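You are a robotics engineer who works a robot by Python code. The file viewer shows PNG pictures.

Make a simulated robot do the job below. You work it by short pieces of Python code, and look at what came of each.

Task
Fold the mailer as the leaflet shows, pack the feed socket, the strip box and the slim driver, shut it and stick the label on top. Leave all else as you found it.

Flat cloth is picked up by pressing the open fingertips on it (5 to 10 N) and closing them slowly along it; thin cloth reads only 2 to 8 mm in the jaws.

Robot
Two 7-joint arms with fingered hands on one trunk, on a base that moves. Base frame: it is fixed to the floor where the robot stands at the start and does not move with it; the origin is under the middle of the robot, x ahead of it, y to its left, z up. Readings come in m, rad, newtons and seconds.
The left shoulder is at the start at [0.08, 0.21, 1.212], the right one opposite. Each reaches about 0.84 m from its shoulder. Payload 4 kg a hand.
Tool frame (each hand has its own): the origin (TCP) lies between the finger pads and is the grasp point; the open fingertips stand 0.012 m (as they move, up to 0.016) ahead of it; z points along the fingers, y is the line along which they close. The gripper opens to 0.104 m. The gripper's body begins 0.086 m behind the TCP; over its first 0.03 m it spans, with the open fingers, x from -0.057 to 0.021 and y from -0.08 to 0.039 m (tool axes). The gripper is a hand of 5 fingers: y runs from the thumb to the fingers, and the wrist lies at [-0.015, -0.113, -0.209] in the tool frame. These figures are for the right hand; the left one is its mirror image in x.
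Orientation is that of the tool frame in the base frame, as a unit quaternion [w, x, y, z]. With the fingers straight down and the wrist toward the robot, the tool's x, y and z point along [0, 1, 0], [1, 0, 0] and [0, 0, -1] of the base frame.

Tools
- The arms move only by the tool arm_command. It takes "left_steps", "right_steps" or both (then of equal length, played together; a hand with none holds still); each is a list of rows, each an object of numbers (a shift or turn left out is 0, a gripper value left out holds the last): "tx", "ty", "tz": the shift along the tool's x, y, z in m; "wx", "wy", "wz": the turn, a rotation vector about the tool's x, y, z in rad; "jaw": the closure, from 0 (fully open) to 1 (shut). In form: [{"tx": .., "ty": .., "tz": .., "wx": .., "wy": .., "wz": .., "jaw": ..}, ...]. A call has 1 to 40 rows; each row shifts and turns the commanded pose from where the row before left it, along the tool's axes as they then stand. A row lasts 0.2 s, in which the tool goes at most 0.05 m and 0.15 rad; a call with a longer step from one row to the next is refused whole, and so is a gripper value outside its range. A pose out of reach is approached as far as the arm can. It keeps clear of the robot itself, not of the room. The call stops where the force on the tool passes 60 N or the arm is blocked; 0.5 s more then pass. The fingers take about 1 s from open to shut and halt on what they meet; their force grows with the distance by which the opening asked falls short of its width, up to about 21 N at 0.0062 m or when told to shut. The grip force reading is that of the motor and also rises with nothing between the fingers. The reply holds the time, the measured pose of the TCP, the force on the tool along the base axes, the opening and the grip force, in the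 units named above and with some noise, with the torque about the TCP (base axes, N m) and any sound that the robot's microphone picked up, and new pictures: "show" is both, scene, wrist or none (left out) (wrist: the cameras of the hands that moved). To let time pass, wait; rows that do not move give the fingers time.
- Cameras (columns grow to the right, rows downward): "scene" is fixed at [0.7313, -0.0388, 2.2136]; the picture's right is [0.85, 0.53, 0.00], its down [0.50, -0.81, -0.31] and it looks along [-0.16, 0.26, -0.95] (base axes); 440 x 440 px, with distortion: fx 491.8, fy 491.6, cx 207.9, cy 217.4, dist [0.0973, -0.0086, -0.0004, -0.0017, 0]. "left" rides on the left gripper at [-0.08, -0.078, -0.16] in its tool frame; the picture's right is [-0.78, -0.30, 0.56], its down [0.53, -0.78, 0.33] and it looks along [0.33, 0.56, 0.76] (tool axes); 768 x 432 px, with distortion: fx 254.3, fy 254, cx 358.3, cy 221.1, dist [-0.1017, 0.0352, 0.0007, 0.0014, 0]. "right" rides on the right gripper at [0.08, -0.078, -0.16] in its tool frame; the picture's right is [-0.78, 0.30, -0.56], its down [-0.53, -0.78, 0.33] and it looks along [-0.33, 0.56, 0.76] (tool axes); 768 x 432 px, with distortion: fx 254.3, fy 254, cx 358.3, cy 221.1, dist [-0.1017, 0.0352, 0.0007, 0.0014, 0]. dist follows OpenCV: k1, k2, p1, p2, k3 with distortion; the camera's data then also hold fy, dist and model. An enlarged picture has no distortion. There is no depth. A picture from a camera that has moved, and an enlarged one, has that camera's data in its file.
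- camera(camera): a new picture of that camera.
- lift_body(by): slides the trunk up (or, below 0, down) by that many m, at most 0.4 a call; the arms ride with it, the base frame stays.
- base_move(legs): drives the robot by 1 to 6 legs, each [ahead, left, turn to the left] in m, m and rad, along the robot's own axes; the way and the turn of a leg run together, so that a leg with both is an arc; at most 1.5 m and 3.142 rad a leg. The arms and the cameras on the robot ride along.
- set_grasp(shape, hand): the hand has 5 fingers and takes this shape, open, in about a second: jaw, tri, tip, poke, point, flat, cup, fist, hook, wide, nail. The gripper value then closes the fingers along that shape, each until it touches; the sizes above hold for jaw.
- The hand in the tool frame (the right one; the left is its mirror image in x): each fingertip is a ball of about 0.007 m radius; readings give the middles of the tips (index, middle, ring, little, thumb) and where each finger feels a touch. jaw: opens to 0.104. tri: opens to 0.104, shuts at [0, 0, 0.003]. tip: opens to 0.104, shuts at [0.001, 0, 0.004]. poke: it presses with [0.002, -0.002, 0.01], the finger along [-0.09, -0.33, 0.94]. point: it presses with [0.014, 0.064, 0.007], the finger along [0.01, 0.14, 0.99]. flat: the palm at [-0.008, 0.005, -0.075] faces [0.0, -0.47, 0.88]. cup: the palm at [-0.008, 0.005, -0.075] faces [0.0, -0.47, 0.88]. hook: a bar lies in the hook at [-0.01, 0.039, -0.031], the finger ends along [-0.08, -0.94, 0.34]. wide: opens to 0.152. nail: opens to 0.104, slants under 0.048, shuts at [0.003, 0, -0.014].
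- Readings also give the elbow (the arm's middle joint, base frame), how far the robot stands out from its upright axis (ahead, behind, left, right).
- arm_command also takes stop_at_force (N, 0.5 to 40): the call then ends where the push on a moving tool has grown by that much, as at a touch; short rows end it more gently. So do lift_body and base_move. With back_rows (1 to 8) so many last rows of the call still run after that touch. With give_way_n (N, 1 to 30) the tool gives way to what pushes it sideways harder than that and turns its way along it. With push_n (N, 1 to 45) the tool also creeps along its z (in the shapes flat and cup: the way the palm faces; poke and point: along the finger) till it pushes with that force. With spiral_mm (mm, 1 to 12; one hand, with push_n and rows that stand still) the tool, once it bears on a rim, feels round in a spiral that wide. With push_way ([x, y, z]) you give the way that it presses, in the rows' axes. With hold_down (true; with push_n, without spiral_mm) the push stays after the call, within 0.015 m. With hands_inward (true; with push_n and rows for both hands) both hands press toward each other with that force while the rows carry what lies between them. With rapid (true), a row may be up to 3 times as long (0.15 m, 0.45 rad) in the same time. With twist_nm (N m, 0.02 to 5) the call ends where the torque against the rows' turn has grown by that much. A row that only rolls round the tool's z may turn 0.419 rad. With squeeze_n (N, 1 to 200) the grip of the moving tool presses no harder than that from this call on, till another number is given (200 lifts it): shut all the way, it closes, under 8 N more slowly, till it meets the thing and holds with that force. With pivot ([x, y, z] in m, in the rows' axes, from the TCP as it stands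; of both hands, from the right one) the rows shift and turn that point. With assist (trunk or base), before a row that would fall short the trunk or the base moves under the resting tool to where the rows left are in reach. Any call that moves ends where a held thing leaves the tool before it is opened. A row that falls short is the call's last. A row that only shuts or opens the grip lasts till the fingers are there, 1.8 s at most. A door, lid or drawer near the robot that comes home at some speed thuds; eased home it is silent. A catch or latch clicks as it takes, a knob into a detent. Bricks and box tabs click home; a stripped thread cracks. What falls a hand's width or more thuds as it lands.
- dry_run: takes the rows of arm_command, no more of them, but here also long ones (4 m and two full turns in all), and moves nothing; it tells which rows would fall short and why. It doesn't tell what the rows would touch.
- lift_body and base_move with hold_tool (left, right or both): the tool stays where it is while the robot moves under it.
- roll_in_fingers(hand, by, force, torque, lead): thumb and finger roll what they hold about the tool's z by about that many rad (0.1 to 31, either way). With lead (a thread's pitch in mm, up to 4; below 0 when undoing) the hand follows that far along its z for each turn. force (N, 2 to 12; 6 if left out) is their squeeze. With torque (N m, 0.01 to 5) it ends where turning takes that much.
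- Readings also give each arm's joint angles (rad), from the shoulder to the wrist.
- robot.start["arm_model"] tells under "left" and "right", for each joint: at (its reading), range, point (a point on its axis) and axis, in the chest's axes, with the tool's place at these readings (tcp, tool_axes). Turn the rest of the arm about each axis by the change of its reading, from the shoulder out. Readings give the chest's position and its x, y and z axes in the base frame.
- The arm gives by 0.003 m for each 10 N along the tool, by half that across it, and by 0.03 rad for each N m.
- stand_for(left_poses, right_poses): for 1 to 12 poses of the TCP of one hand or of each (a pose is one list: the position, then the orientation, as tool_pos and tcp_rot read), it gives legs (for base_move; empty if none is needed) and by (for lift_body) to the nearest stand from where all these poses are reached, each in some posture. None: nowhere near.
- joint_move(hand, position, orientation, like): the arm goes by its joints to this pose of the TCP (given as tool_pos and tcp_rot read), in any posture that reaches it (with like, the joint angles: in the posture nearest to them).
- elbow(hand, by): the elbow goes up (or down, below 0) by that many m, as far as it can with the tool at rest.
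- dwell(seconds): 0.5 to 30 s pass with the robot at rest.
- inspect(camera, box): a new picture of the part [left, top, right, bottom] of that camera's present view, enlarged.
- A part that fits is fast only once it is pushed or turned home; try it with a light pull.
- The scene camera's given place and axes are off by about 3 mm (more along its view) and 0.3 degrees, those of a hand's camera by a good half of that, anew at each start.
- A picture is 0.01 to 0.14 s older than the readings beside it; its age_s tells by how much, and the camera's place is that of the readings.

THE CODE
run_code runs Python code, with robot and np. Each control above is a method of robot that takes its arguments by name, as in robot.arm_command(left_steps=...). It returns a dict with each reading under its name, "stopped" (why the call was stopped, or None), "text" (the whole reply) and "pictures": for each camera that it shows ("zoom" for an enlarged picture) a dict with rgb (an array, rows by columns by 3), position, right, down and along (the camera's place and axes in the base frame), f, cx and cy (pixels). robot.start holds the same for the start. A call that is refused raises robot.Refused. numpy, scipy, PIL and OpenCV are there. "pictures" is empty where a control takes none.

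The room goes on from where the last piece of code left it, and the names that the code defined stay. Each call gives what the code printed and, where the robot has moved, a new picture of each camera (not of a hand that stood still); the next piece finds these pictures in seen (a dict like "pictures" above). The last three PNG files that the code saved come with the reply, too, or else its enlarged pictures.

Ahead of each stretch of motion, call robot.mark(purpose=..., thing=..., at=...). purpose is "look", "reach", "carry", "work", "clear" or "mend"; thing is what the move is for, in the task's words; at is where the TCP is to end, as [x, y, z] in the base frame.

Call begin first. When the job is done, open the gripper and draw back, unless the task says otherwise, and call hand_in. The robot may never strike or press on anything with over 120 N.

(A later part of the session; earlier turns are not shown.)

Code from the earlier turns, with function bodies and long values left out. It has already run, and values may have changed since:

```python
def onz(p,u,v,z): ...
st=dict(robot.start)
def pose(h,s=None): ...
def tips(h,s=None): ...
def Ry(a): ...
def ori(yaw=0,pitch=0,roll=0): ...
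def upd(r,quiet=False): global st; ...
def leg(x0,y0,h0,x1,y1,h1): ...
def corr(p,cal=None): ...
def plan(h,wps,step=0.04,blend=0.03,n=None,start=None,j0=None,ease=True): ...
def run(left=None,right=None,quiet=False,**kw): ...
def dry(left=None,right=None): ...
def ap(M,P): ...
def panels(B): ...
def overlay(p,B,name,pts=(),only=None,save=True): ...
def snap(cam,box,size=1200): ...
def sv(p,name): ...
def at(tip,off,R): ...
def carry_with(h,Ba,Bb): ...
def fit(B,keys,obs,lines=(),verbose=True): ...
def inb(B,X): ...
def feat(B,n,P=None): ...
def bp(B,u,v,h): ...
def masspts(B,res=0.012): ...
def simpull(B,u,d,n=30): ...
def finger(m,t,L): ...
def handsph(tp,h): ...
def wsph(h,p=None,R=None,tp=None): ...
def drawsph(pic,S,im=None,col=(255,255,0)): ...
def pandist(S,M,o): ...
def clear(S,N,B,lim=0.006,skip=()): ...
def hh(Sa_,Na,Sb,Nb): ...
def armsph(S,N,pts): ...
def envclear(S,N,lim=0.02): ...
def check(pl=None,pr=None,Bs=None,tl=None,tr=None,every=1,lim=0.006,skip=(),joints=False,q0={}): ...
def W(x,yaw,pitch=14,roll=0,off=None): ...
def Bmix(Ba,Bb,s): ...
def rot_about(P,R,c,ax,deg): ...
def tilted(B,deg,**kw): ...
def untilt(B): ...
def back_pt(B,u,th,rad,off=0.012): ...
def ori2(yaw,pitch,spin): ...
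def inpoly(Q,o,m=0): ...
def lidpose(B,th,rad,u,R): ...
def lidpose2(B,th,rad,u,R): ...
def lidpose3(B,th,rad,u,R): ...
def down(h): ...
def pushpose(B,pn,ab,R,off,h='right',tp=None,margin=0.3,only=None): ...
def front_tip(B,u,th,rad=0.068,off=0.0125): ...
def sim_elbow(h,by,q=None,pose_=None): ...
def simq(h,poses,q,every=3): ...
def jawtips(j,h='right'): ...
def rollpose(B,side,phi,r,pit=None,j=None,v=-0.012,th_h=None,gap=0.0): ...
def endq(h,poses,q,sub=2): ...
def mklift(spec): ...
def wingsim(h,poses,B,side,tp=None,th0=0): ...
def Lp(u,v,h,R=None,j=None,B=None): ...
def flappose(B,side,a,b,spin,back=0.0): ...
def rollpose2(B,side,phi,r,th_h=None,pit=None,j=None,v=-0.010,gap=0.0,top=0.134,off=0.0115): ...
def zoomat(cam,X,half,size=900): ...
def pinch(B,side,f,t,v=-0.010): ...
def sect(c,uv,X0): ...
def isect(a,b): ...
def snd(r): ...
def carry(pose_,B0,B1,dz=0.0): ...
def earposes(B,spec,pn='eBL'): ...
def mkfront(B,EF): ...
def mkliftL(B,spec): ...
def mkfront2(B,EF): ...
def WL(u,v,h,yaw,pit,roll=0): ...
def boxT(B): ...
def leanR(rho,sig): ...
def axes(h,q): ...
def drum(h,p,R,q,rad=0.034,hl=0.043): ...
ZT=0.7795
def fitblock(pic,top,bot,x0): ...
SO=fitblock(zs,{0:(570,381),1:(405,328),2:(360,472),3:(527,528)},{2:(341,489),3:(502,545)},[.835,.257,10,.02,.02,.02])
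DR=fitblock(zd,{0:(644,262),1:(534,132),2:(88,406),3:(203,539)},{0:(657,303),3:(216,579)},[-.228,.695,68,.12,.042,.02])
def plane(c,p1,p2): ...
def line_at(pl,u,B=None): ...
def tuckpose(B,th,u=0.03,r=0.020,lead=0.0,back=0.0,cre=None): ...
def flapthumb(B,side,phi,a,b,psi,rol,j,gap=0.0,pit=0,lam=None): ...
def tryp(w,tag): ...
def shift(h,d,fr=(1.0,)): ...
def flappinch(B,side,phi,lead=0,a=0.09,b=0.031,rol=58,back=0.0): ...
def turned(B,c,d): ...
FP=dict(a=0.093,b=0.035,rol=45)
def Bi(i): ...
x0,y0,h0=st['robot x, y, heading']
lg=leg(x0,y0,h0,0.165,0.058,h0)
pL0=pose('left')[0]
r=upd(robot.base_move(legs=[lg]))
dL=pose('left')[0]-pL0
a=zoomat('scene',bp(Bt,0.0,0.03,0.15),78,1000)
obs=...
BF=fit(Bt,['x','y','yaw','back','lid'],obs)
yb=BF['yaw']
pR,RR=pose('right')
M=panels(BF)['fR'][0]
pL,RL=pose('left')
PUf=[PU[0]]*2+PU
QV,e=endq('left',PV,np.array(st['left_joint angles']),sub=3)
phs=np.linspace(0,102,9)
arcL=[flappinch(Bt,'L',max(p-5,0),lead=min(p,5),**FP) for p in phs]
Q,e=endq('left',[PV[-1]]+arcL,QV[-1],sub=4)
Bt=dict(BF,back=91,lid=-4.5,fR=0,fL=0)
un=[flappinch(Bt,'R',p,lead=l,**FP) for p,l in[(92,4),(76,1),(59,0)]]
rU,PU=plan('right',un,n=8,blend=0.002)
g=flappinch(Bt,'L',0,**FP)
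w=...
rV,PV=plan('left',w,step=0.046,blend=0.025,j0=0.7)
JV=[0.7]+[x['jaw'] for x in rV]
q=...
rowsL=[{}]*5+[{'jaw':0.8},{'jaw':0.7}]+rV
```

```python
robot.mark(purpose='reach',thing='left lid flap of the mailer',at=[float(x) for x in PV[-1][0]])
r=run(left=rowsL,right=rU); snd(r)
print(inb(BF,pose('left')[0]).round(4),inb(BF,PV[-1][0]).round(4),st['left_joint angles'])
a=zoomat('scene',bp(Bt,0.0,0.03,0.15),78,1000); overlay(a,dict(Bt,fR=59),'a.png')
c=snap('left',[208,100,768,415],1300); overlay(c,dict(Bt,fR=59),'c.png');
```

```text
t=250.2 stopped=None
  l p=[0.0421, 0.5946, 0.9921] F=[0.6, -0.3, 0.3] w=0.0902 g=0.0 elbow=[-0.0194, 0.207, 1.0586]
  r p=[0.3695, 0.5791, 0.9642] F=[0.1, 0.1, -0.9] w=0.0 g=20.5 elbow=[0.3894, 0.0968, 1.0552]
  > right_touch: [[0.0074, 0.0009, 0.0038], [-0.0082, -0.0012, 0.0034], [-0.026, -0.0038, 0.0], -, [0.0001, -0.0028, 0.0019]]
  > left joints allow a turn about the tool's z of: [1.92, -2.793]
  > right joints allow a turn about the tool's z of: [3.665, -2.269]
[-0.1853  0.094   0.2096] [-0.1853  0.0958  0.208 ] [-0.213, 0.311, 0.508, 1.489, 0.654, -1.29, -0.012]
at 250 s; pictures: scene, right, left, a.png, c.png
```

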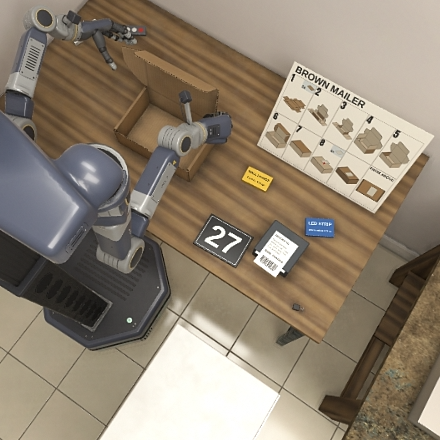

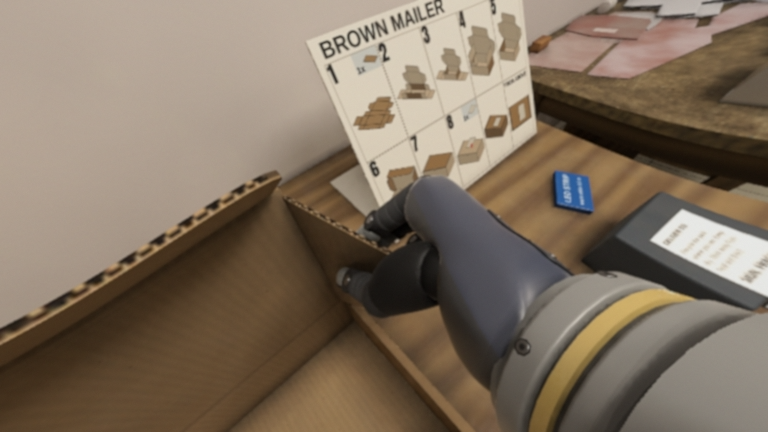

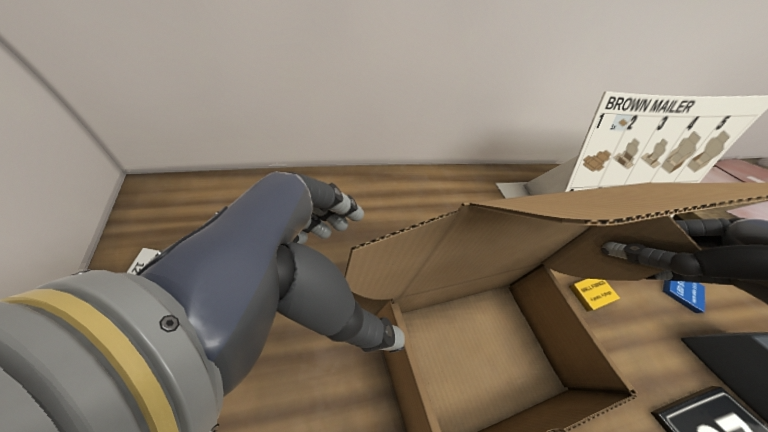

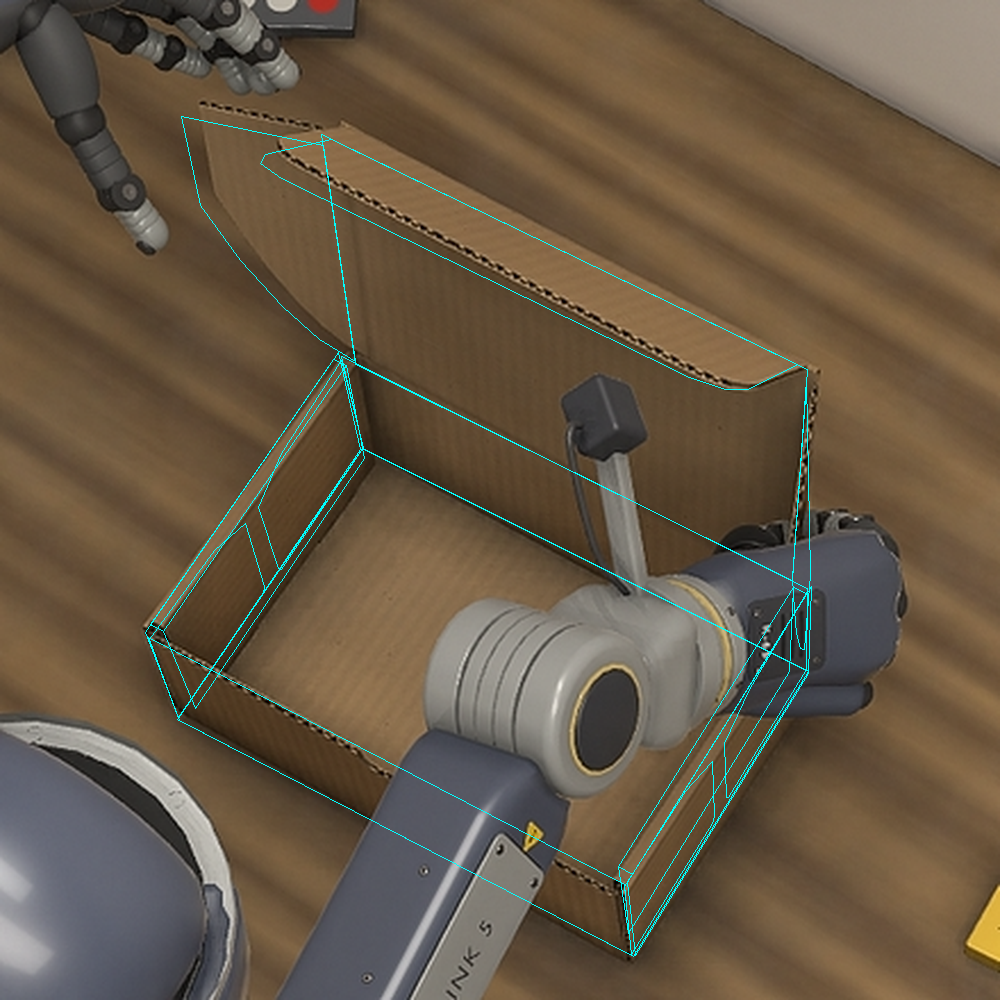

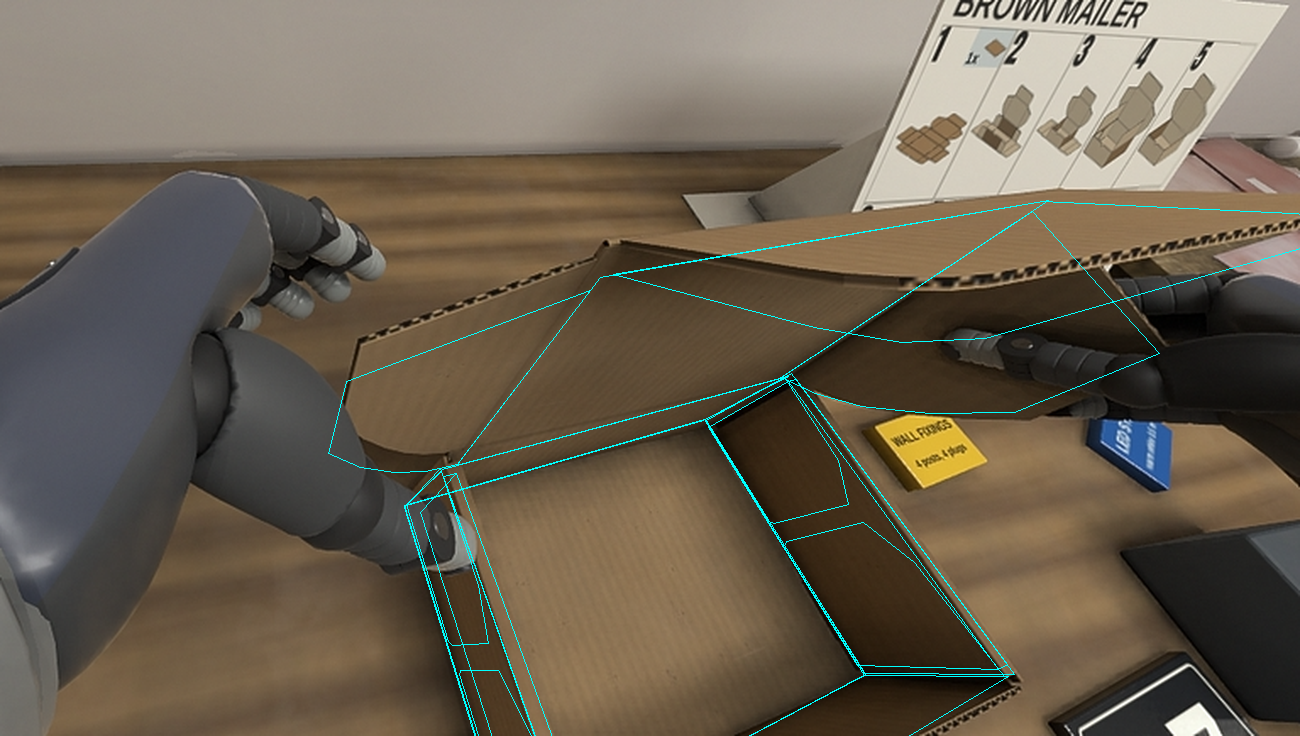

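```python
obs=[(a,'flapL.m',201,104),(a,'lidL.m',343,123),(a,'lidR.m',819,371),(a,'frontL.m',146,628),(a,'frontR.m',622,890),(a,'baseFR.o',631,962),(c,'lidL.m',606,243),(c,'flapL.m',361,339),(c,'frontR.m',1018,684)]
BF=fit(Bt,['x','y','yaw','back','lid','fL'],obs); yb=BF['yaw']
Bt=dict(BF,back=90.5,lid=-4,fR=0,fL=0)
g=flappinch(dict(BF,fL=0),'L',0,**FP)
rIn,PIn=plan('left',[(*g,0.8)],n=4)
phs=np.linspace(10,101,9)
arcL=[flappinch(Bt,'L',max(p-5,0),lead=min(p,5),**FP) for p in phs]
rS8,PS8=plan('left',arcL,step=0.044,blend=0.002,start=PIn[-1]); print(len(rS8))
pR,RR=pose('right'); M=panels(dict(BF,fR=59))['fR'][0]; ab=ap(np.linalg.inv(M),pR); print(ab.round(4))
un=[flappinch(Bt,'R',p,lead=l,a=-ab[0],b=ab[1],rol=45) for p,l in[(50,-1),(40,-3)]]
rU,PU=plan('right',un,n=8,blend=0.002)
Q,e=endq('left',PIn+PS8,np.array(st['left_joint angles'])); print(Q[-1].round(2),e)
check(PS8[-2:],[PU[-1]],dict(Bt,fL=96,fR=40),tl=jawtips(0.97,'left'),tr=jawtips(0.97),lim=0.025,skip=('base','fR','fL'),q0={'left':Q[-2]})
rowsL=rIn+[{'jaw':1.0},{}]+rS8; rowsR=[{}]*8+rU
t=dry(left=rowsL,right=rowsR)
if 'every row' in t:
    robot.mark(purpose='work',thing='left lid flap of the mailer (fold forward)',at=[float(x) for x in PS8[-1][0]])
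    r=run(left=rowsL,right=rowsR); snd(r)
    a=zoomat('scene',bp(Bt,0.0,0.03,0.15),78,1000); overlay(a,dict(Bt,fR=40,fL=96),'a.png')
    c=snap('left',[108,60,668,375],1300); overlay(c,dict(Bt,fR=40,fL=96),'c.png')
```

```text
{'x': 0.2342, 'y': 0.5118, 'yaw': 0.9477, 'back': 87.3037, 'lid': 0.3178, 'fL': 1.3819} res mm [ 2.  -0.1  0.9  0.5  1.2  0.3  3.6  1.  -0.6  0.1 -0.4 -0.4 -1.6  2.4 -2.1  3.  -2.3  0.3]
16
[-0.0936  0.0343  0.0038]
[-0.91  0.54  0.23  1.06 -1.05 -1.74  2.64] 1.5199771254810801e-05
0 wrist-cam 64  | L: lid/idxtip(in)23 lid/thumbtip(in)24   | R: lid/idxtip(in)21  
1 wrist-cam 57  | L: lid/idxtip(in)23 lid/thumbtip(in)24  
every row is in reach
t=256.7 stopped=None
  l p=[0.1135, 0.5685, 0.9647] F=[3.1, -0.4, 0.3] w=0.0 g=21.1 elbow=[0.0703, 0.2126, 1.0838]
  r p=[0.3809, 0.5866, 0.9637] F=[-3.2, 0.7, -0.9] w=0.0003 g=21.1 elbow=[0.3664, 0.1237, 1.0514]
  > left_touch: [[-0.0043, -0.003, 0.0025], [0.0107, -0.0026, 0.0026], [0.028, -0.0024, -0.0003], [0.0422, -0.001, -0.0117], [0.0002, -0.0056, 0.0027]]
  > right_touch: [[0.0055, 0.0017, 0.003], [-0.0103, -0.0007, 0.0032], [-0.0254, -0.0046, -0.0012], -, [0.0003, -0.0037, 0.0007]]
  > left joints allow a turn about the tool's z of: [2.094, -0.698]
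  > right joints allow a turn about the tool's z of: [3.316, -3.142]
at 257 s; pictures: scene, right, left, a.png, c.png
```

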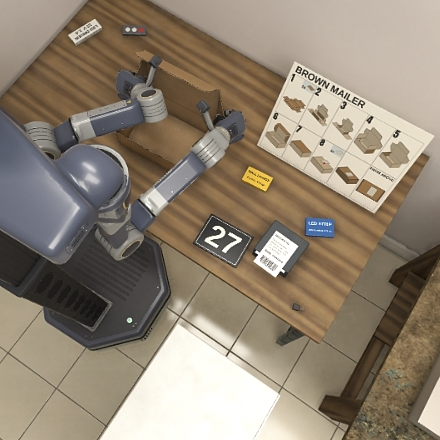

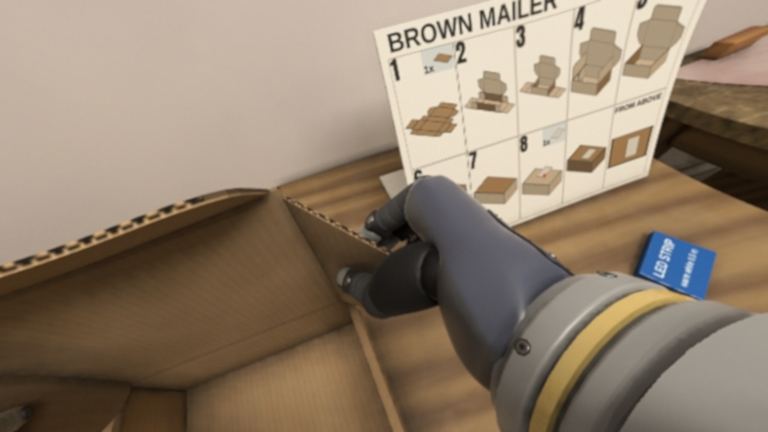

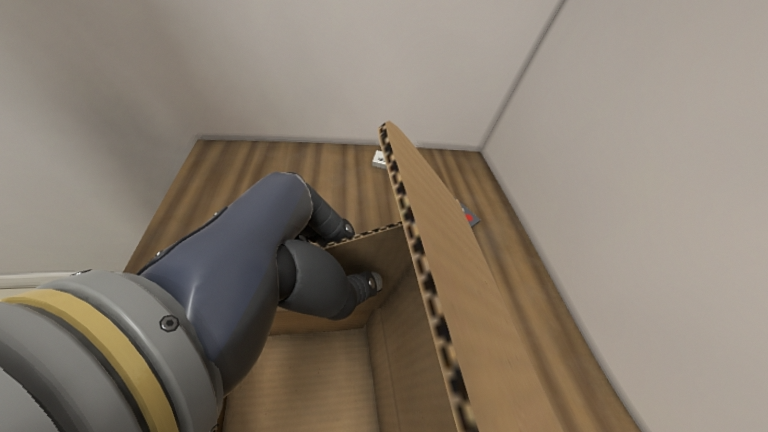

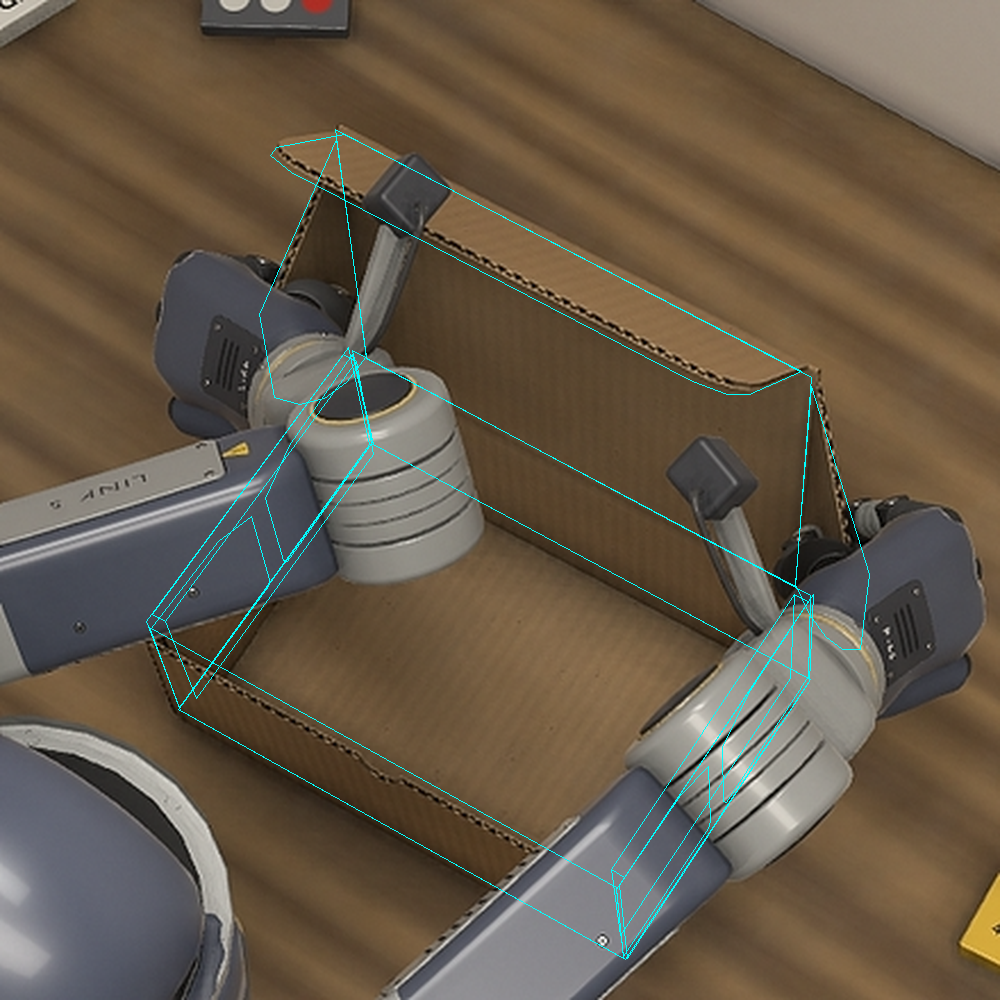

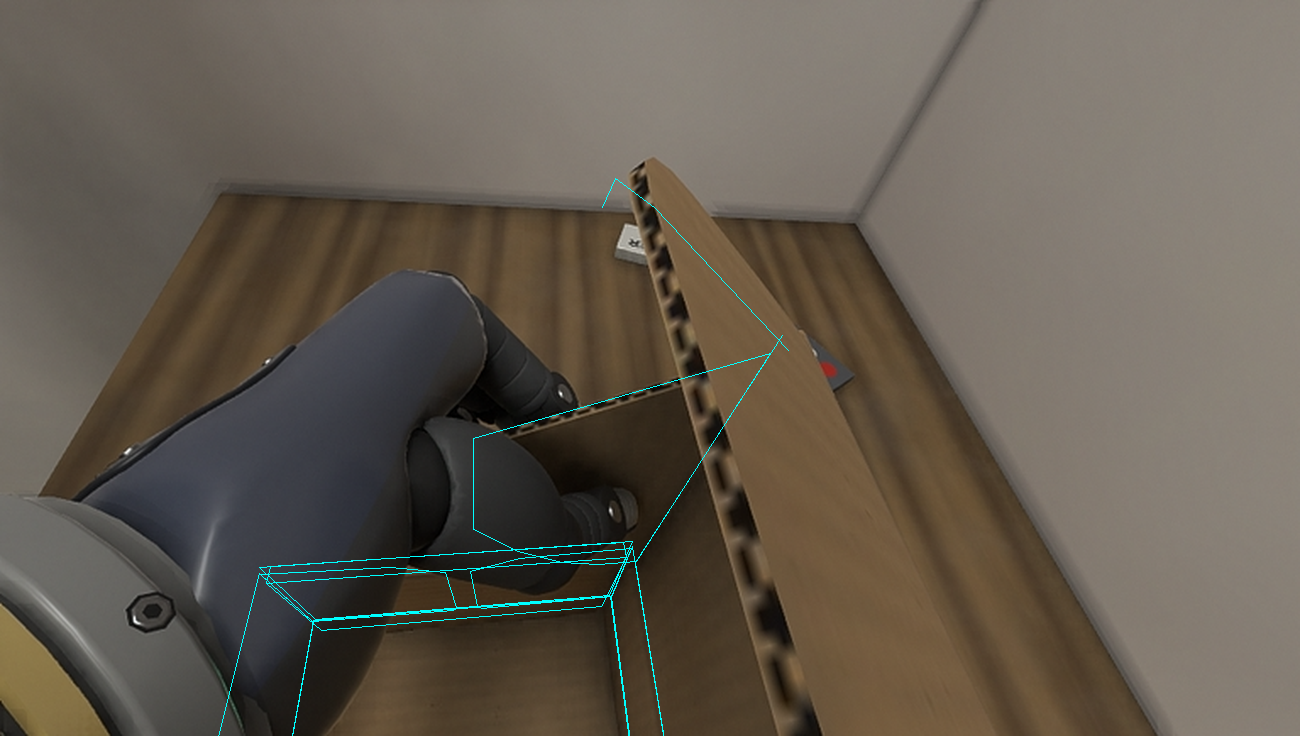

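```python
Bq=dict(Bt,fR=55,fL=55)
pR,RR=pose('right'); pL,RL=pose('left')
un=[flappinch(Bt,'L',p,lead=l,**FP) for p,l in[(88,3),(72,1),(56,0)]]
rU,PU=plan('left',un,n=7,blend=0.002)
gS=(np.array([SO[0],SO[1],ZT+0.0135])+ori(SO[2])@np.array([0.001,0,0]),ori(SO[2],0))
gD=(np.array([DR[0],DR[1],ZT+0.0125])-ori(DR[2]+90)@np.array([0.005,0,0]),ori(DR[2]+90,0,0))
DZ=0.15
g56=flappinch(Bt,'L',56,**FP)
wL=[(g56[0]-0.075*g56[1][:,2],g56[1],0.55),(np.array([-0.045,0.50,1.065]),ori(62,0,-22),0.45),(np.array([-0.165,0.57,1.06]),ori(68,0,-4),0.35)]
rL2,PL2=plan('left',wL,step=0.046,blend=0.03,start=PU[-1],j0=0.65)
g48=flappinch(Bt,'R',48,**FP)
wR=[(g48[0]-0.075*g48[1][:,2],RR,0.55),(np.array([0.52,0.44,1.07]),ori(-12,4,22),0.6),(np.array([0.735,0.275,1.07]),ori(10,2,0),0.62)]
rR2,PR2=plan('right',wR,step=0.048,blend=0.04,j0=0.6)
rowsL=rU+[{'jaw':0.65}]+rL2; rowsR=[{}]*5+[{'jaw':0.8},{'jaw':0.6}]+rR2; print(len(rowsL),len(rowsR))
PLa=PU+[PU[-1]]+PL2[1:]; PRa=[PR2[0]]*7+PR2
q=check(PLa,PRa,lambda i:dict(Bq,fL=np.interp(i,[0,7],[96,55]),fR=np.interp(i,[6,9],[40,55])),tl=lambda i:jawtips(0.97 if i<8 else 0.55,'left'),tr=lambda i:jawtips(0.97 if i<6 else 0.58),lim=0.01,every=2,joints=True,skip=('base',))
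t=dry(left=rowsL,right=rowsR)
```

```text
18 21
0 wrist-cam 57  | L: fL/palm(out)6 fL/idx(out)7 fL/idxtip(out)0 fL/midtip(out)-1 fL/ringtip(out)-1 fL/littip(out)-1 fL/thenar(in)4 fL/thumb(in)2 fL/thumbtip(in)0  [-0.95  0.54  0.29  1.07 -1.08 -1.72  2.63] | R: fR/palm(out)8 fR/idx(out)10 fR/idxtip(out)-2 fR/midtip(out)-1 fR/ringtip(out)1 fR/littip(out)4 fR/thenar(in)-0 fR/thumb(in)1 fR/thumbtip(in)2  [-0.46  0.02  0.73  1.68  0.4  -0.87  0.52]
2 wrist-cam 96  | L: fL/palm(out)5 fL/idx(out)5 fL/idxtip(out)-1 fL/mid(out)9 fL/midtip(out)-3 fL/ringtip(out)-3 fL/lit(out)8 fL/littip(out)-3 fL/thenar(in)5 fL/thumb(in)3 fL/thumbtip(in)2  [-0.95  0.39  0.27  1.27 -1.03 -1.6   2.47] | R: fR/palm(out)8 fR/idx(out)10 fR/idxtip(out)-2 fR/midtip(out)-1 fR/ringtip(out)1 fR/littip(out)4 fR/thenar(in)-0 fR/thumb(in)1 fR/thumbtip(in)2  [-0.46  0.02  0.73  1.68  0.4  -0.87  0.52]
4 wrist-cam 153  | L: fL/palm(out)7 fL/idx(out)8 fL/idxtip(out)-1 fL/midtip(out)-1 fL/ringtip(out)-1 fL/littip(out)0 fL/thenar(in)2 fL/thumb(in)2 fL/thumbtip(in)1  [-0.91  0.22  0.27  1.48 -0.92 -1.38  2.25] | R: fR/palm(out)8 fR/idx(out)10 fR/idxtip(out)-2 fR/midtip(out)-1 fR/ringtip(out)1 fR/littip(out)4 fR/thenar(in)-0 fR/thumb(in)1 fR/thumbtip(in)2  [-0.46  0.02  0.73  1.68  0.4  -0.87  0.52]
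6 cam-cam 198  | L: fL/palm(out)9 fL/idxtip(out)0 fL/midtip(out)1 fL/ringtip(out)2 fL/littip(out)4 fL/thenar(in)-1 fL/thumb(in)-1 fL/thumbtip(in)-0  [-0.84  0.08  0.31  1.63 -0.74 -1.11  1.97] | R: fR/palm(out)8 fR/idx(out)10 fR/thenar(in)7  [-0.46  0.02  0.73  1.68  0.4  -0.87  0.52]
8 cam-cam 212  | L: fL/palm(out)7 fL/idx(out)8 fL/thenar(in)10  [-0.82  0.06  0.32  1.65 -0.68 -1.05  1.89] | R: fR/thenar(in)-0 fR/thumb(in)1  [-0.45  0.01  0.74  1.73  0.41 -0.91  0.51]
10 cam-cam 267  | L:   [-0.83 -0.02  0.32  1.84 -0.63 -1.15  1.82] | R:   [-0.36 -0.01  0.83  1.93  0.52 -1.17  0.36]
12 forearm-elbow 278  | L:   [-0.76  0.    0.38  2.06 -0.54 -1.44  1.5 ] | R:   [-0.16  0.11  0.95  2.02  0.58 -1.55 -0.08]
14 elbow-elbow 277  | L:   [-0.6   0.21  0.48  2.06 -0.58 -1.66  1.08] | R:   [ 0.16  0.3   0.94  2.03  0.54 -1.91 -0.52]
16 elbow-elbow 327  | L:   [-0.39  0.46  0.5   1.8  -0.68 -1.66  0.83] | R:   [ 1.04  0.33  0.22  1.91  0.75 -1.99 -0.7 ]
18 elbow-elbow 399  | L:   [-0.3   0.56  0.49  1.66 -0.75 -1.64  0.76] | R:   [ 1.57  0.48 -0.21  1.73  0.91 -1.99 -0.92]
20 elbow-elbow 436  | L:   [-0.3   0.56  0.49  1.66 -0.75 -1.64  0.76] | R:   [ 1.72  0.6  -0.29  1.57  0.96 -1.99 -1.13]
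21 elbow-elbow 441  | L:   [-0.3   0.56  0.49  1.66 -0.75 -1.64  0.76] | R:   [ 1.73  0.62 -0.3   1.54  0.96 -1.99 -1.18]
every row is in reach
at 257 s; pictures: scene
```

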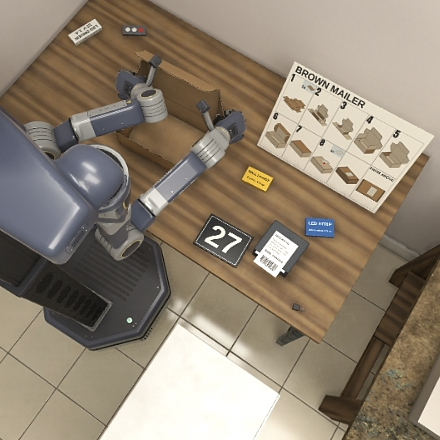

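```python
DZ=0.14; chN=np.array(st['chest position'])-[0,0,DZ]; RcN=np.array(st['chest axes']).T
def endq2(h,poses,q,ch,sub=2):
    old=st['chest position']; st['chest position']=list(ch)
    try: return endq(h,poses,q,sub)
    finally: st['chest position']=old
for rol,yw in[(-15,-10),(-22,-15)]:
    RS=ori(SO[2],0,rol)
    wR=[(g48[0]-0.075*g48[1][:,2],RR,0.55),(np.array([0.56,0.44,1.035]),ori(-25+yw/2,8,12),0.6),(np.array([0.815,0.262,1.015]),ori(8,3,rol),0.62)]
    rR2,PR2=plan('right',wR,step=0.048,blend=0.05,j0=0.6)
    Q,e=endq('right',PR2,np.array(st['right_joint angles'])); print(rol,len(rR2),e,Q[:,5].min().round(2),Q[-1].round(2))
    _,Pg=plan('right',[(gS[0],RS)],n=4,start=(PR2[-1][0]-[0,0,DZ],PR2[-1][1])); Q2,e=endq2('right',Pg,Q[-1],chN); print('  grasp',Q2[-1].round(2),e)
    print('  tips z',((jawtips(0.85)@RS.T)[:,2]).round(4))
```

```text
-15 15 1.701501328668811e-05 -1.9 [ 1.08  0.7   0.81  1.37  0.26 -1.9  -1.9 ]
  grasp [ 1.17  0.69  0.77  1.08  0.23 -1.69 -2.08] 2.4477070148953826e-06
  tips z [-0.0053 -0.001   0.007   0.0235 -0.0028]
-22 15 1.91184823739548e-05 -1.84 [ 1.02  0.64  0.87  1.47  0.32 -1.84 -1.98]
  grasp [ 1.1   0.62  0.85  1.18  0.29 -1.64 -2.17] 2.2218716261604073e-06
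  tips z [-0.0058  0.0004  0.0102  0.0279 -0.0026]
at 257 s; pictures: none, as the robot has not moved
```

```python
rol=-13; RS=ori(SO[2],3,rol)
wR=[(g48[0]-0.075*g48[1][:,2],RR,0.55),(np.array([0.56,0.44,1.035]),ori(-30,8,12),0.6),(np.array([0.818,0.258,1.01]),ori(8,4,rol-2),0.62)]
rR2,PR2=plan('right',wR,step=0.048,blend=0.05,j0=0.6)
rowsR=[{}]*5+[{'jaw':0.8},{'jaw':0.6}]+rR2
wL=[(g56[0]-0.075*g56[1][:,2],g56[1],0.55),(np.array([-0.045,0.50,1.065]),ori(62,0,-22),0.45),(np.array([-0.185,0.61,1.06]),ori(68,0,-4),0.3)]
rL2,PL2=plan('left',wL,n=len(rR2)-1,blend=0.03,start=PU[-1],j0=0.65); rowsL=rU+[{'jaw':0.65}]+rL2
q=check(PL2,PR2,Bq,tl=jawtips(0.4,'left'),tr=jawtips(0.58),lim=0.01,every=3,skip=('base','fL','fR'))
t=dry(left=rowsL,right=rowsR)
if 'every row' in t:
    robot.mark(purpose='reach',thing='feed socket',at=[float(SO[0]),float(SO[1]),ZT+0.013])
    r=run(left=rowsL,right=rowsR); snd(r)
    r=upd(robot.lift_body(by=-DZ)); snd(r); print(st['chest position'],st['right_joint angles'],st['left_joint angles'])
    c=zoomat('right',[SO[0],SO[1],ZT+0.007],36,1100); sv(c,'c.png')
    d_=zoomat('left',[DR[0],DR[1],ZT+0.007],70,1100); sv(d_,'b.png')
    a=zoomat('scene',bp(Bt,0.0,0.03,0.15),78,1000); overlay(a,Bq,'a.png')
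```

```text
0 cam-cam 205  | L:    | R:   
3 cam-cam 271  | L:    | R:   
6 elbow-elbow 298  | L:    | R:   
9 elbow-elbow 256  | L:    | R:   
12 elbow-elbow 355  | L:    | R:   
15 elbow-elbow 423  | L:    | R:   
every row is in reach
t=262.2 stopped=None
  l p=[-0.1846, 0.6084, 1.0569] F=[0.1, -0.2, 0.1] w=0.0738 g=0.0 elbow=[0.0032, 0.3019, 1.1089]
  r p=[0.8203, 0.2589, 1.012] F=[-0.7, -0.7, 0.4] w=0.0408 g=0.2 elbow=[0.5357, 0.2355, 1.1161]
  > left joints allow a turn about the tool's z of: [3.665, -1.92]
  > right joints allow a turn about the tool's z of: [5.061, -0.349]
t=264.5 stopped=None
  l p=[-0.1863, 0.6085, 0.9187] F=[0.0, -0.1, 0.5] w=0.0738 g=0.0 elbow=[0.0052, 0.302, 0.9675]
  r p=[0.8217, 0.2575, 0.8717] F=[0.0, 0.1, -0.7] w=0.0408 g=0.0 elbow=[0.5367, 0.237, 0.9789]
[0.1671, 0.058, 1.2135] [1.107, 0.723, 0.829, 1.326, 0.253, -1.897, -1.936] [-0.229, 0.677, 0.51, 1.48, -0.768, -1.559, 0.752]
at 264 s; pictures: scene, right, left, c.png, b.png, a.png
```

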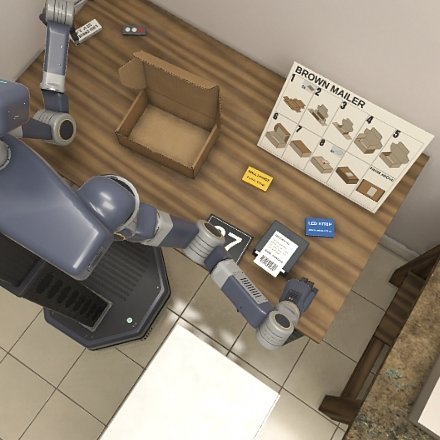

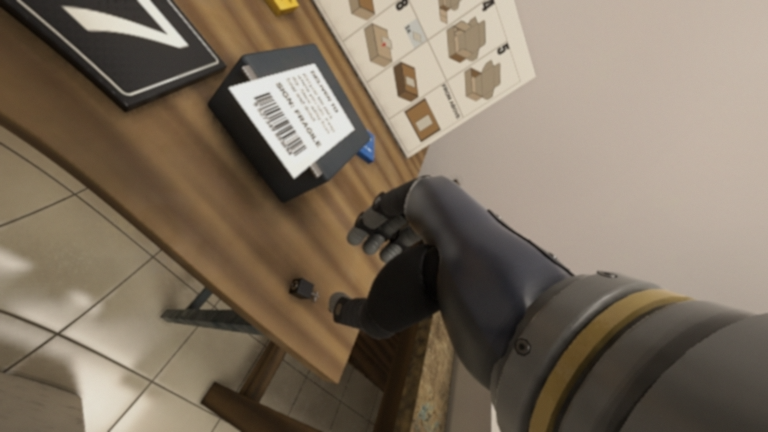

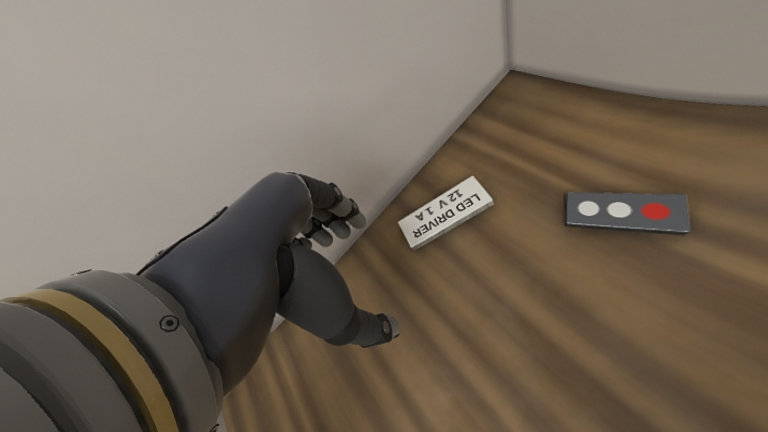

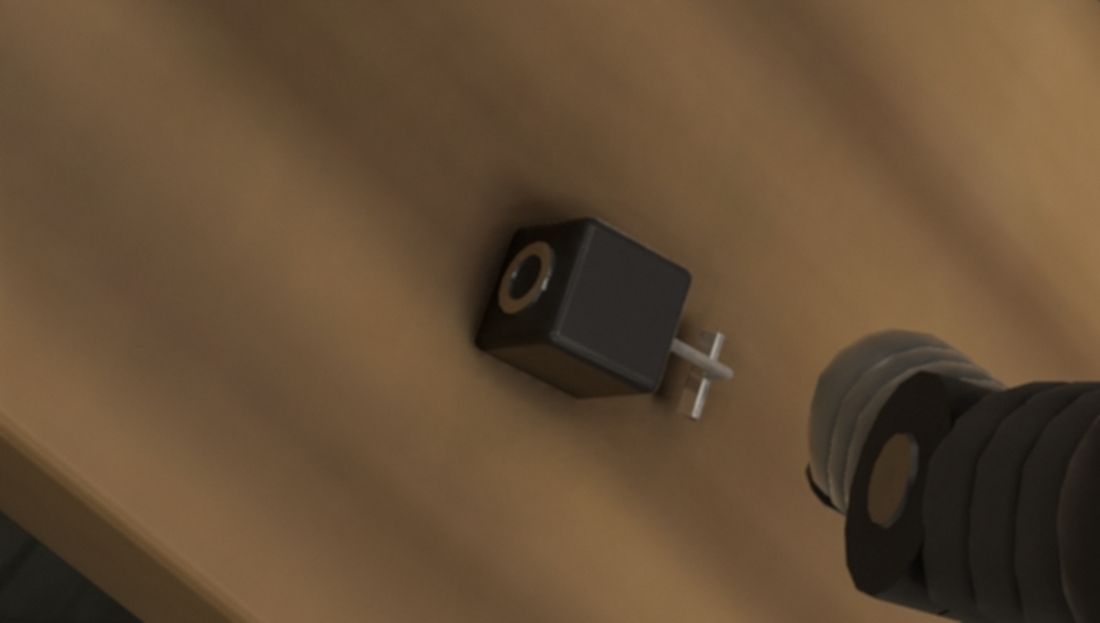

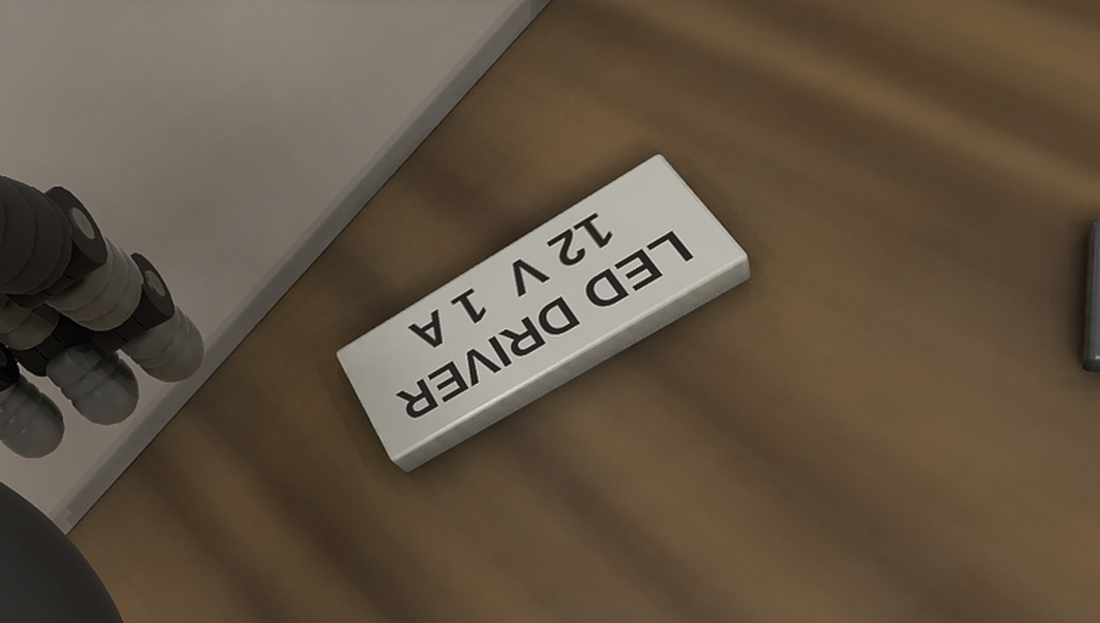

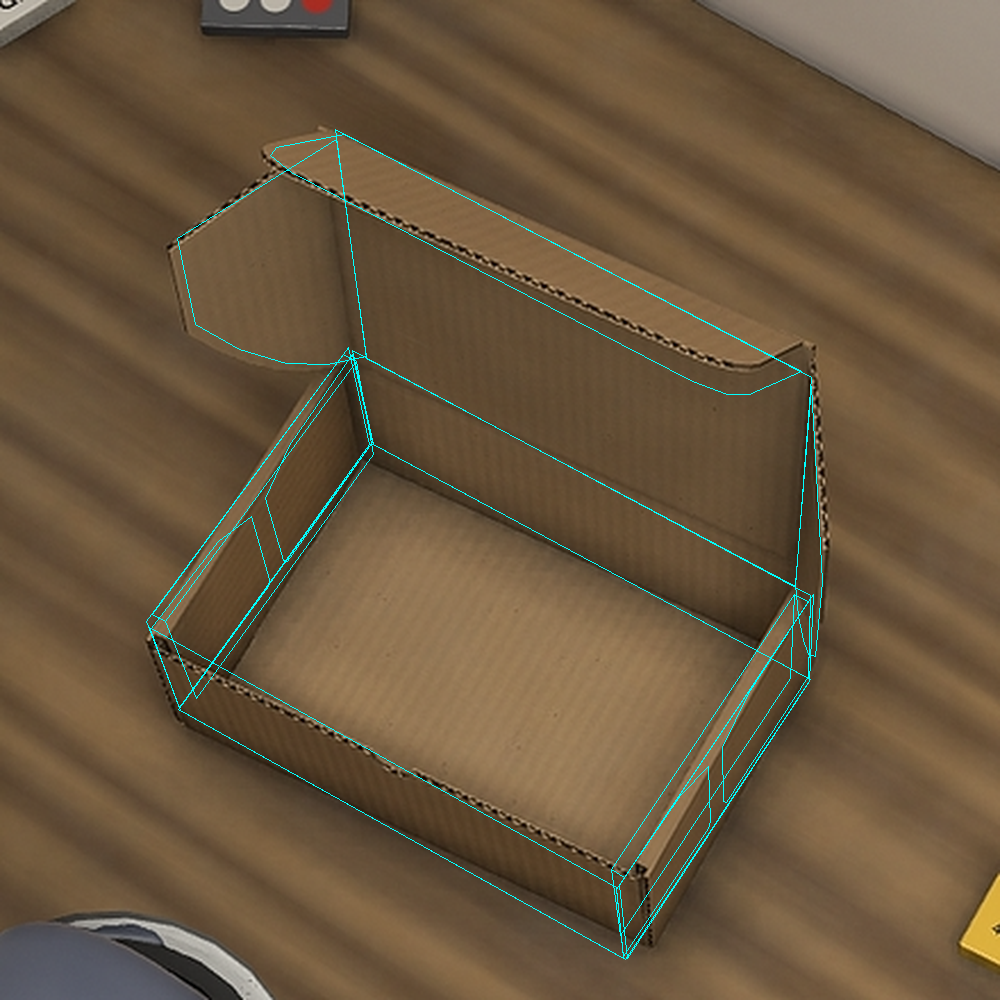

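```python
SO2=fitblock(c,{0:(694,272),1:(589,216),2:(550,338),3:(658,394)},{1:(517,229),2:(472,346),3:(579,400)},SO)
DR2=fitblock(d_,{0:(749,255),1:(661,153),2:(334,353),3:(393,461)},{0:(751,277),3:(406,473)},DR)
obs=[(a,'flapL.m',169,247),(a,'flapL2.m',188,331),(a,'lidL.m',320,128),(a,'lidR.m',812,345),(a,'flapR.m',827,549),(a,'frontL.m',148,641),(a,'frontR.m',645,877),(a,'baseFR.o',654,944),(a,'baseFL.o',181,725)]
BF=fit(Bq,['x','y','yaw','back','lid','fL','fR','front'],obs); yb=BF['yaw']; overlay(a,BF,'a.png')
lab=zoomat('right',[0.712,0.33,0.856],75,1300); sv(lab,'b.png')
```

```text
[ 0.8395  0.2573 13.4283  0.017   0.0151  0.015 ] res px [ 0.7  1.3  2.1  0.5 -1.5  1.4 -0.9 -0.6 -1.2 -1.3  0.2  0.4  0.7 -1.8]
[ -0.228    0.6994 -20.3308   0.0409   0.1096   0.0133] res px [-0.4  0.5 -0.7 -0.3  1.4  0.1 -1.4 -0.1  1.  -0.5  0.3  0.3]
{'x': 0.234, 'y': 0.5163, 'yaw': 4.9182, 'back': 87.0794, 'lid': 1.0394, 'fL': 55.9115, 'fR': 59.26, 'front': 89.4824} res mm [-1.   0.6  0.  -0.1 -0.2 -0.8  1.2 -0.5  0.   0.8  2.3  1.8 -2.3 -1.4 -2.6  0.   2.9  0. ]
at 264 s; pictures: a.png, b.png
```

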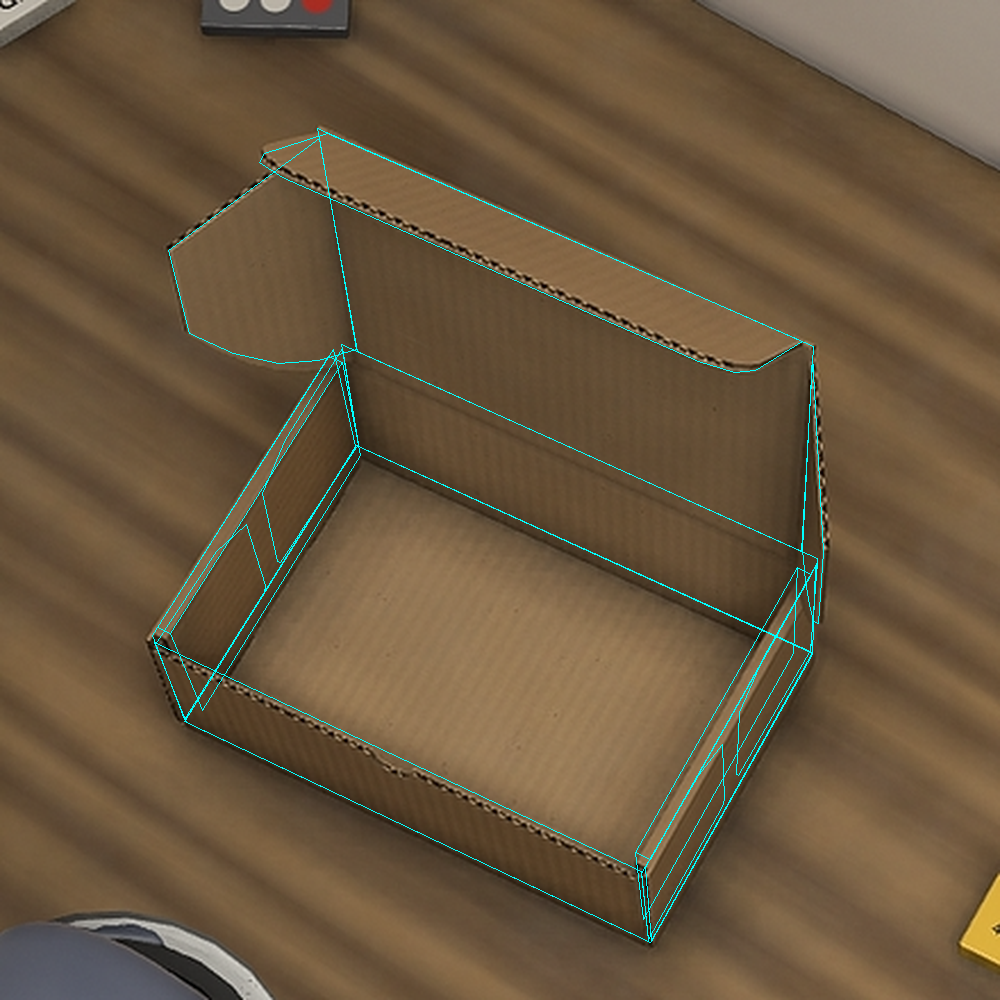

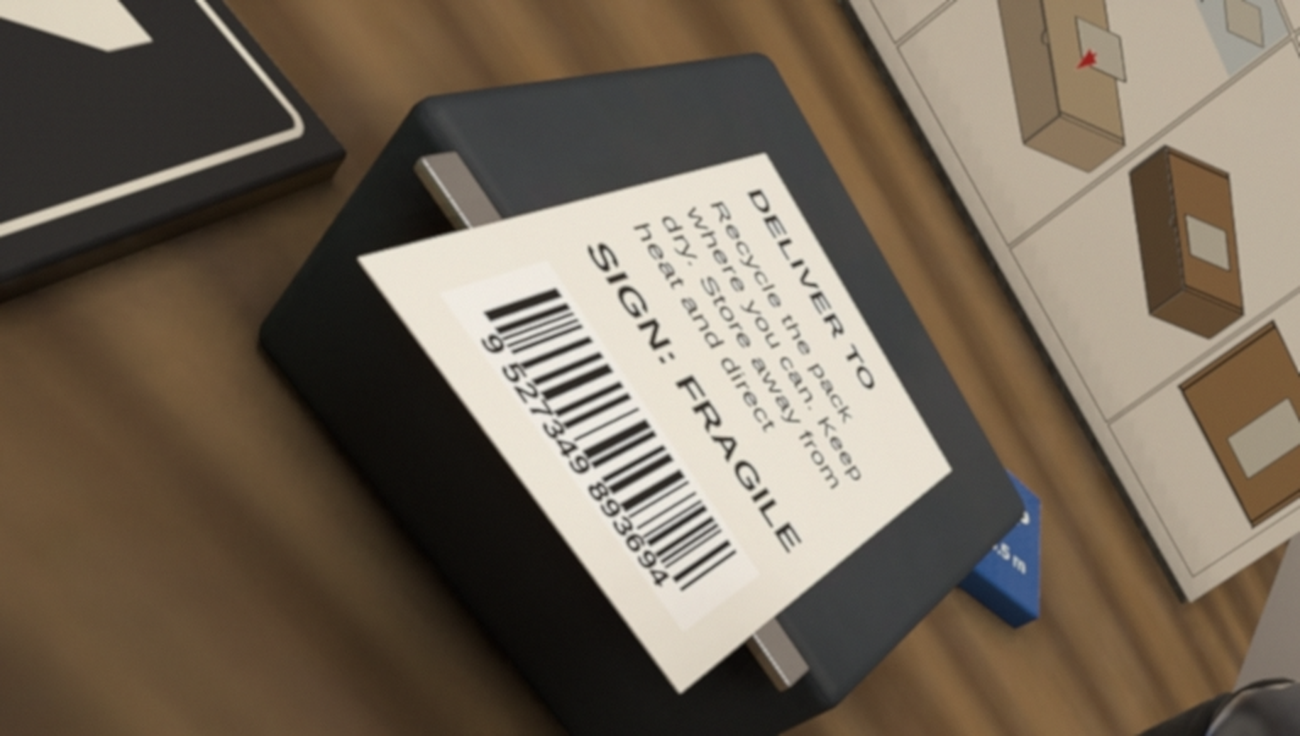

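```python
def lowz(R,j,h): return (jawtips(j,h)@R.T)[:,2].min()-0.0075
RS=ori(13.2,3,-13); pS=np.array([0.839,0.2573,0.0]); off=RS@np.array([0.003,0,0.003]); pS[:2]-=off[:2]; pS[2]=ZT+0.0015-lowz(RS,0.8,'right')
RDv=ori(69.8,1.5,0); pD=np.array([-0.2282,0.699,0.0]); off=RDv@np.array([0.006,0.001,0.003]); pD[:2]-=off[:2]; pD[2]=ZT+0.0012-lowz(RDv,0.6,'left')
print(pS,pD)
rR,PR=plan('right',[(pS+[-0.002,0,0.04],RS,0.64),(pS,RS,0.68)],n=9,blend=0.015)
rL,PL=plan('left',[(pD+[0.004,-0.004,0.055],RDv,0.38),(pD,RDv,0.42)],n=9,blend=0.03)
check(PL,PR,BF,tl=jawtips(0.42,'left'),tr=jawtips(0.68),every=3,joints=True)
S,N=wsph('left',pD,RDv,jawtips(0.42,'left')); print(envclear(S,N))
cd=corr(d_)
print([onz(cd,*uv,ZT).round(3) for uv in[(548,2),(68,533),(530,0),(66,520)]])
dry(left=rL,right=rR);
```

```text
[0.8412 0.2577 0.7927] [-0.2251  0.7043  0.7916]
0 elbow-elbow 427  | L:   [-0.23  0.68  0.51  1.47 -0.77 -1.56  0.75] | R:   [ 1.1   0.72  0.83  1.32  0.25 -1.89 -1.94]
3 elbow-elbow 451  | L:  WALL/ring 32 [-0.16  0.76  0.49  1.21 -0.81 -1.42  0.84] | R:   [ 1.16  0.75  0.8   1.18  0.23 -1.85 -2.  ]
6 elbow-elbow 488  | L:  WALL/ring 13 [-0.04  0.9   0.45  0.75 -0.91 -1.22  1.04] | R:   [ 1.21  0.76  0.78  1.03  0.21 -1.77 -2.07]
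9 elbow-elbow 499  | L:  TABLE/thumbtip 1 WALL/ring 9 DRIVER/idxtip 8 [ 0.01  0.91  0.43  0.58 -0.95 -1.11  1.15] | R:  TABLE/thumbtip 2 [ 1.22  0.74  0.79  0.97  0.21 -1.71 -2.11]
TABLE/thumbtip 1 WALL/ring 9 DRIVER/idxtip 8
[array([-0.301,  0.792,  0.78 ]), array([-0.309,  0.547,  0.78 ]), array([-0.307,  0.79 ,  0.78 ]), array([-0.313,  0.549,  0.78 ])]
every row is in reach
at 264 s; pictures: scene
```

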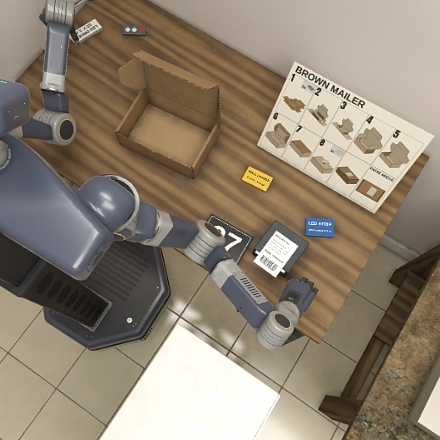

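```python
robot.mark(purpose='reach',thing='feed socket (right hand) and slim driver (left hand)',at=[float(x) for x in pS])
r=run(left=rL,right=rR); snd(r)
print((pose('right')[0]-pS).round(4),(pose('left')[0]-pD).round(4),(np.array(tips('right'))[:,2]-ZT).round(4),(np.array(tips('left'))[:,2]-ZT).round(4))
c=zoomat('right',[0.839,0.2573,ZT+0.007],45,1100); sv(c,'c.png')
d_=zoomat('left',[DR[0],DR[1],ZT+0.007],90,1100); sv(d_,'b.png')
```

```text
t=266.8 stopped=None
  l p=[-0.2267, 0.704, 0.7929] F=[-0.6, -0.7, 4.2] w=0.0596 g=0.0 elbow=[-0.0378, 0.3588, 1.0117]
  r p=[0.839, 0.2579, 0.7931] F=[-0.2, -0.1, 2.6] w=0.0342 g=0.0 elbow=[0.5506, 0.2169, 0.9816]
  > left_touch: [-, -, -, -, [-0.0037, -0.0422, 0.0125]]
  > right_touch: [-, -, -, -, [0.0038, -0.0271, 0.012]]
  > left joints allow a turn about the tool's z of: [1.92, -0.349]
  > right joints allow a turn about the tool's z of: [2.269, -1.396]
[-0.0022  0.0002  0.0004] [-0.0016 -0.0003  0.0013] [0.0102 0.0131 0.0207 0.036  0.0099] [0.0109 0.0099 0.0135 0.0249 0.0093]
at 267 s; pictures: scene, right, left, c.png, b.png
```

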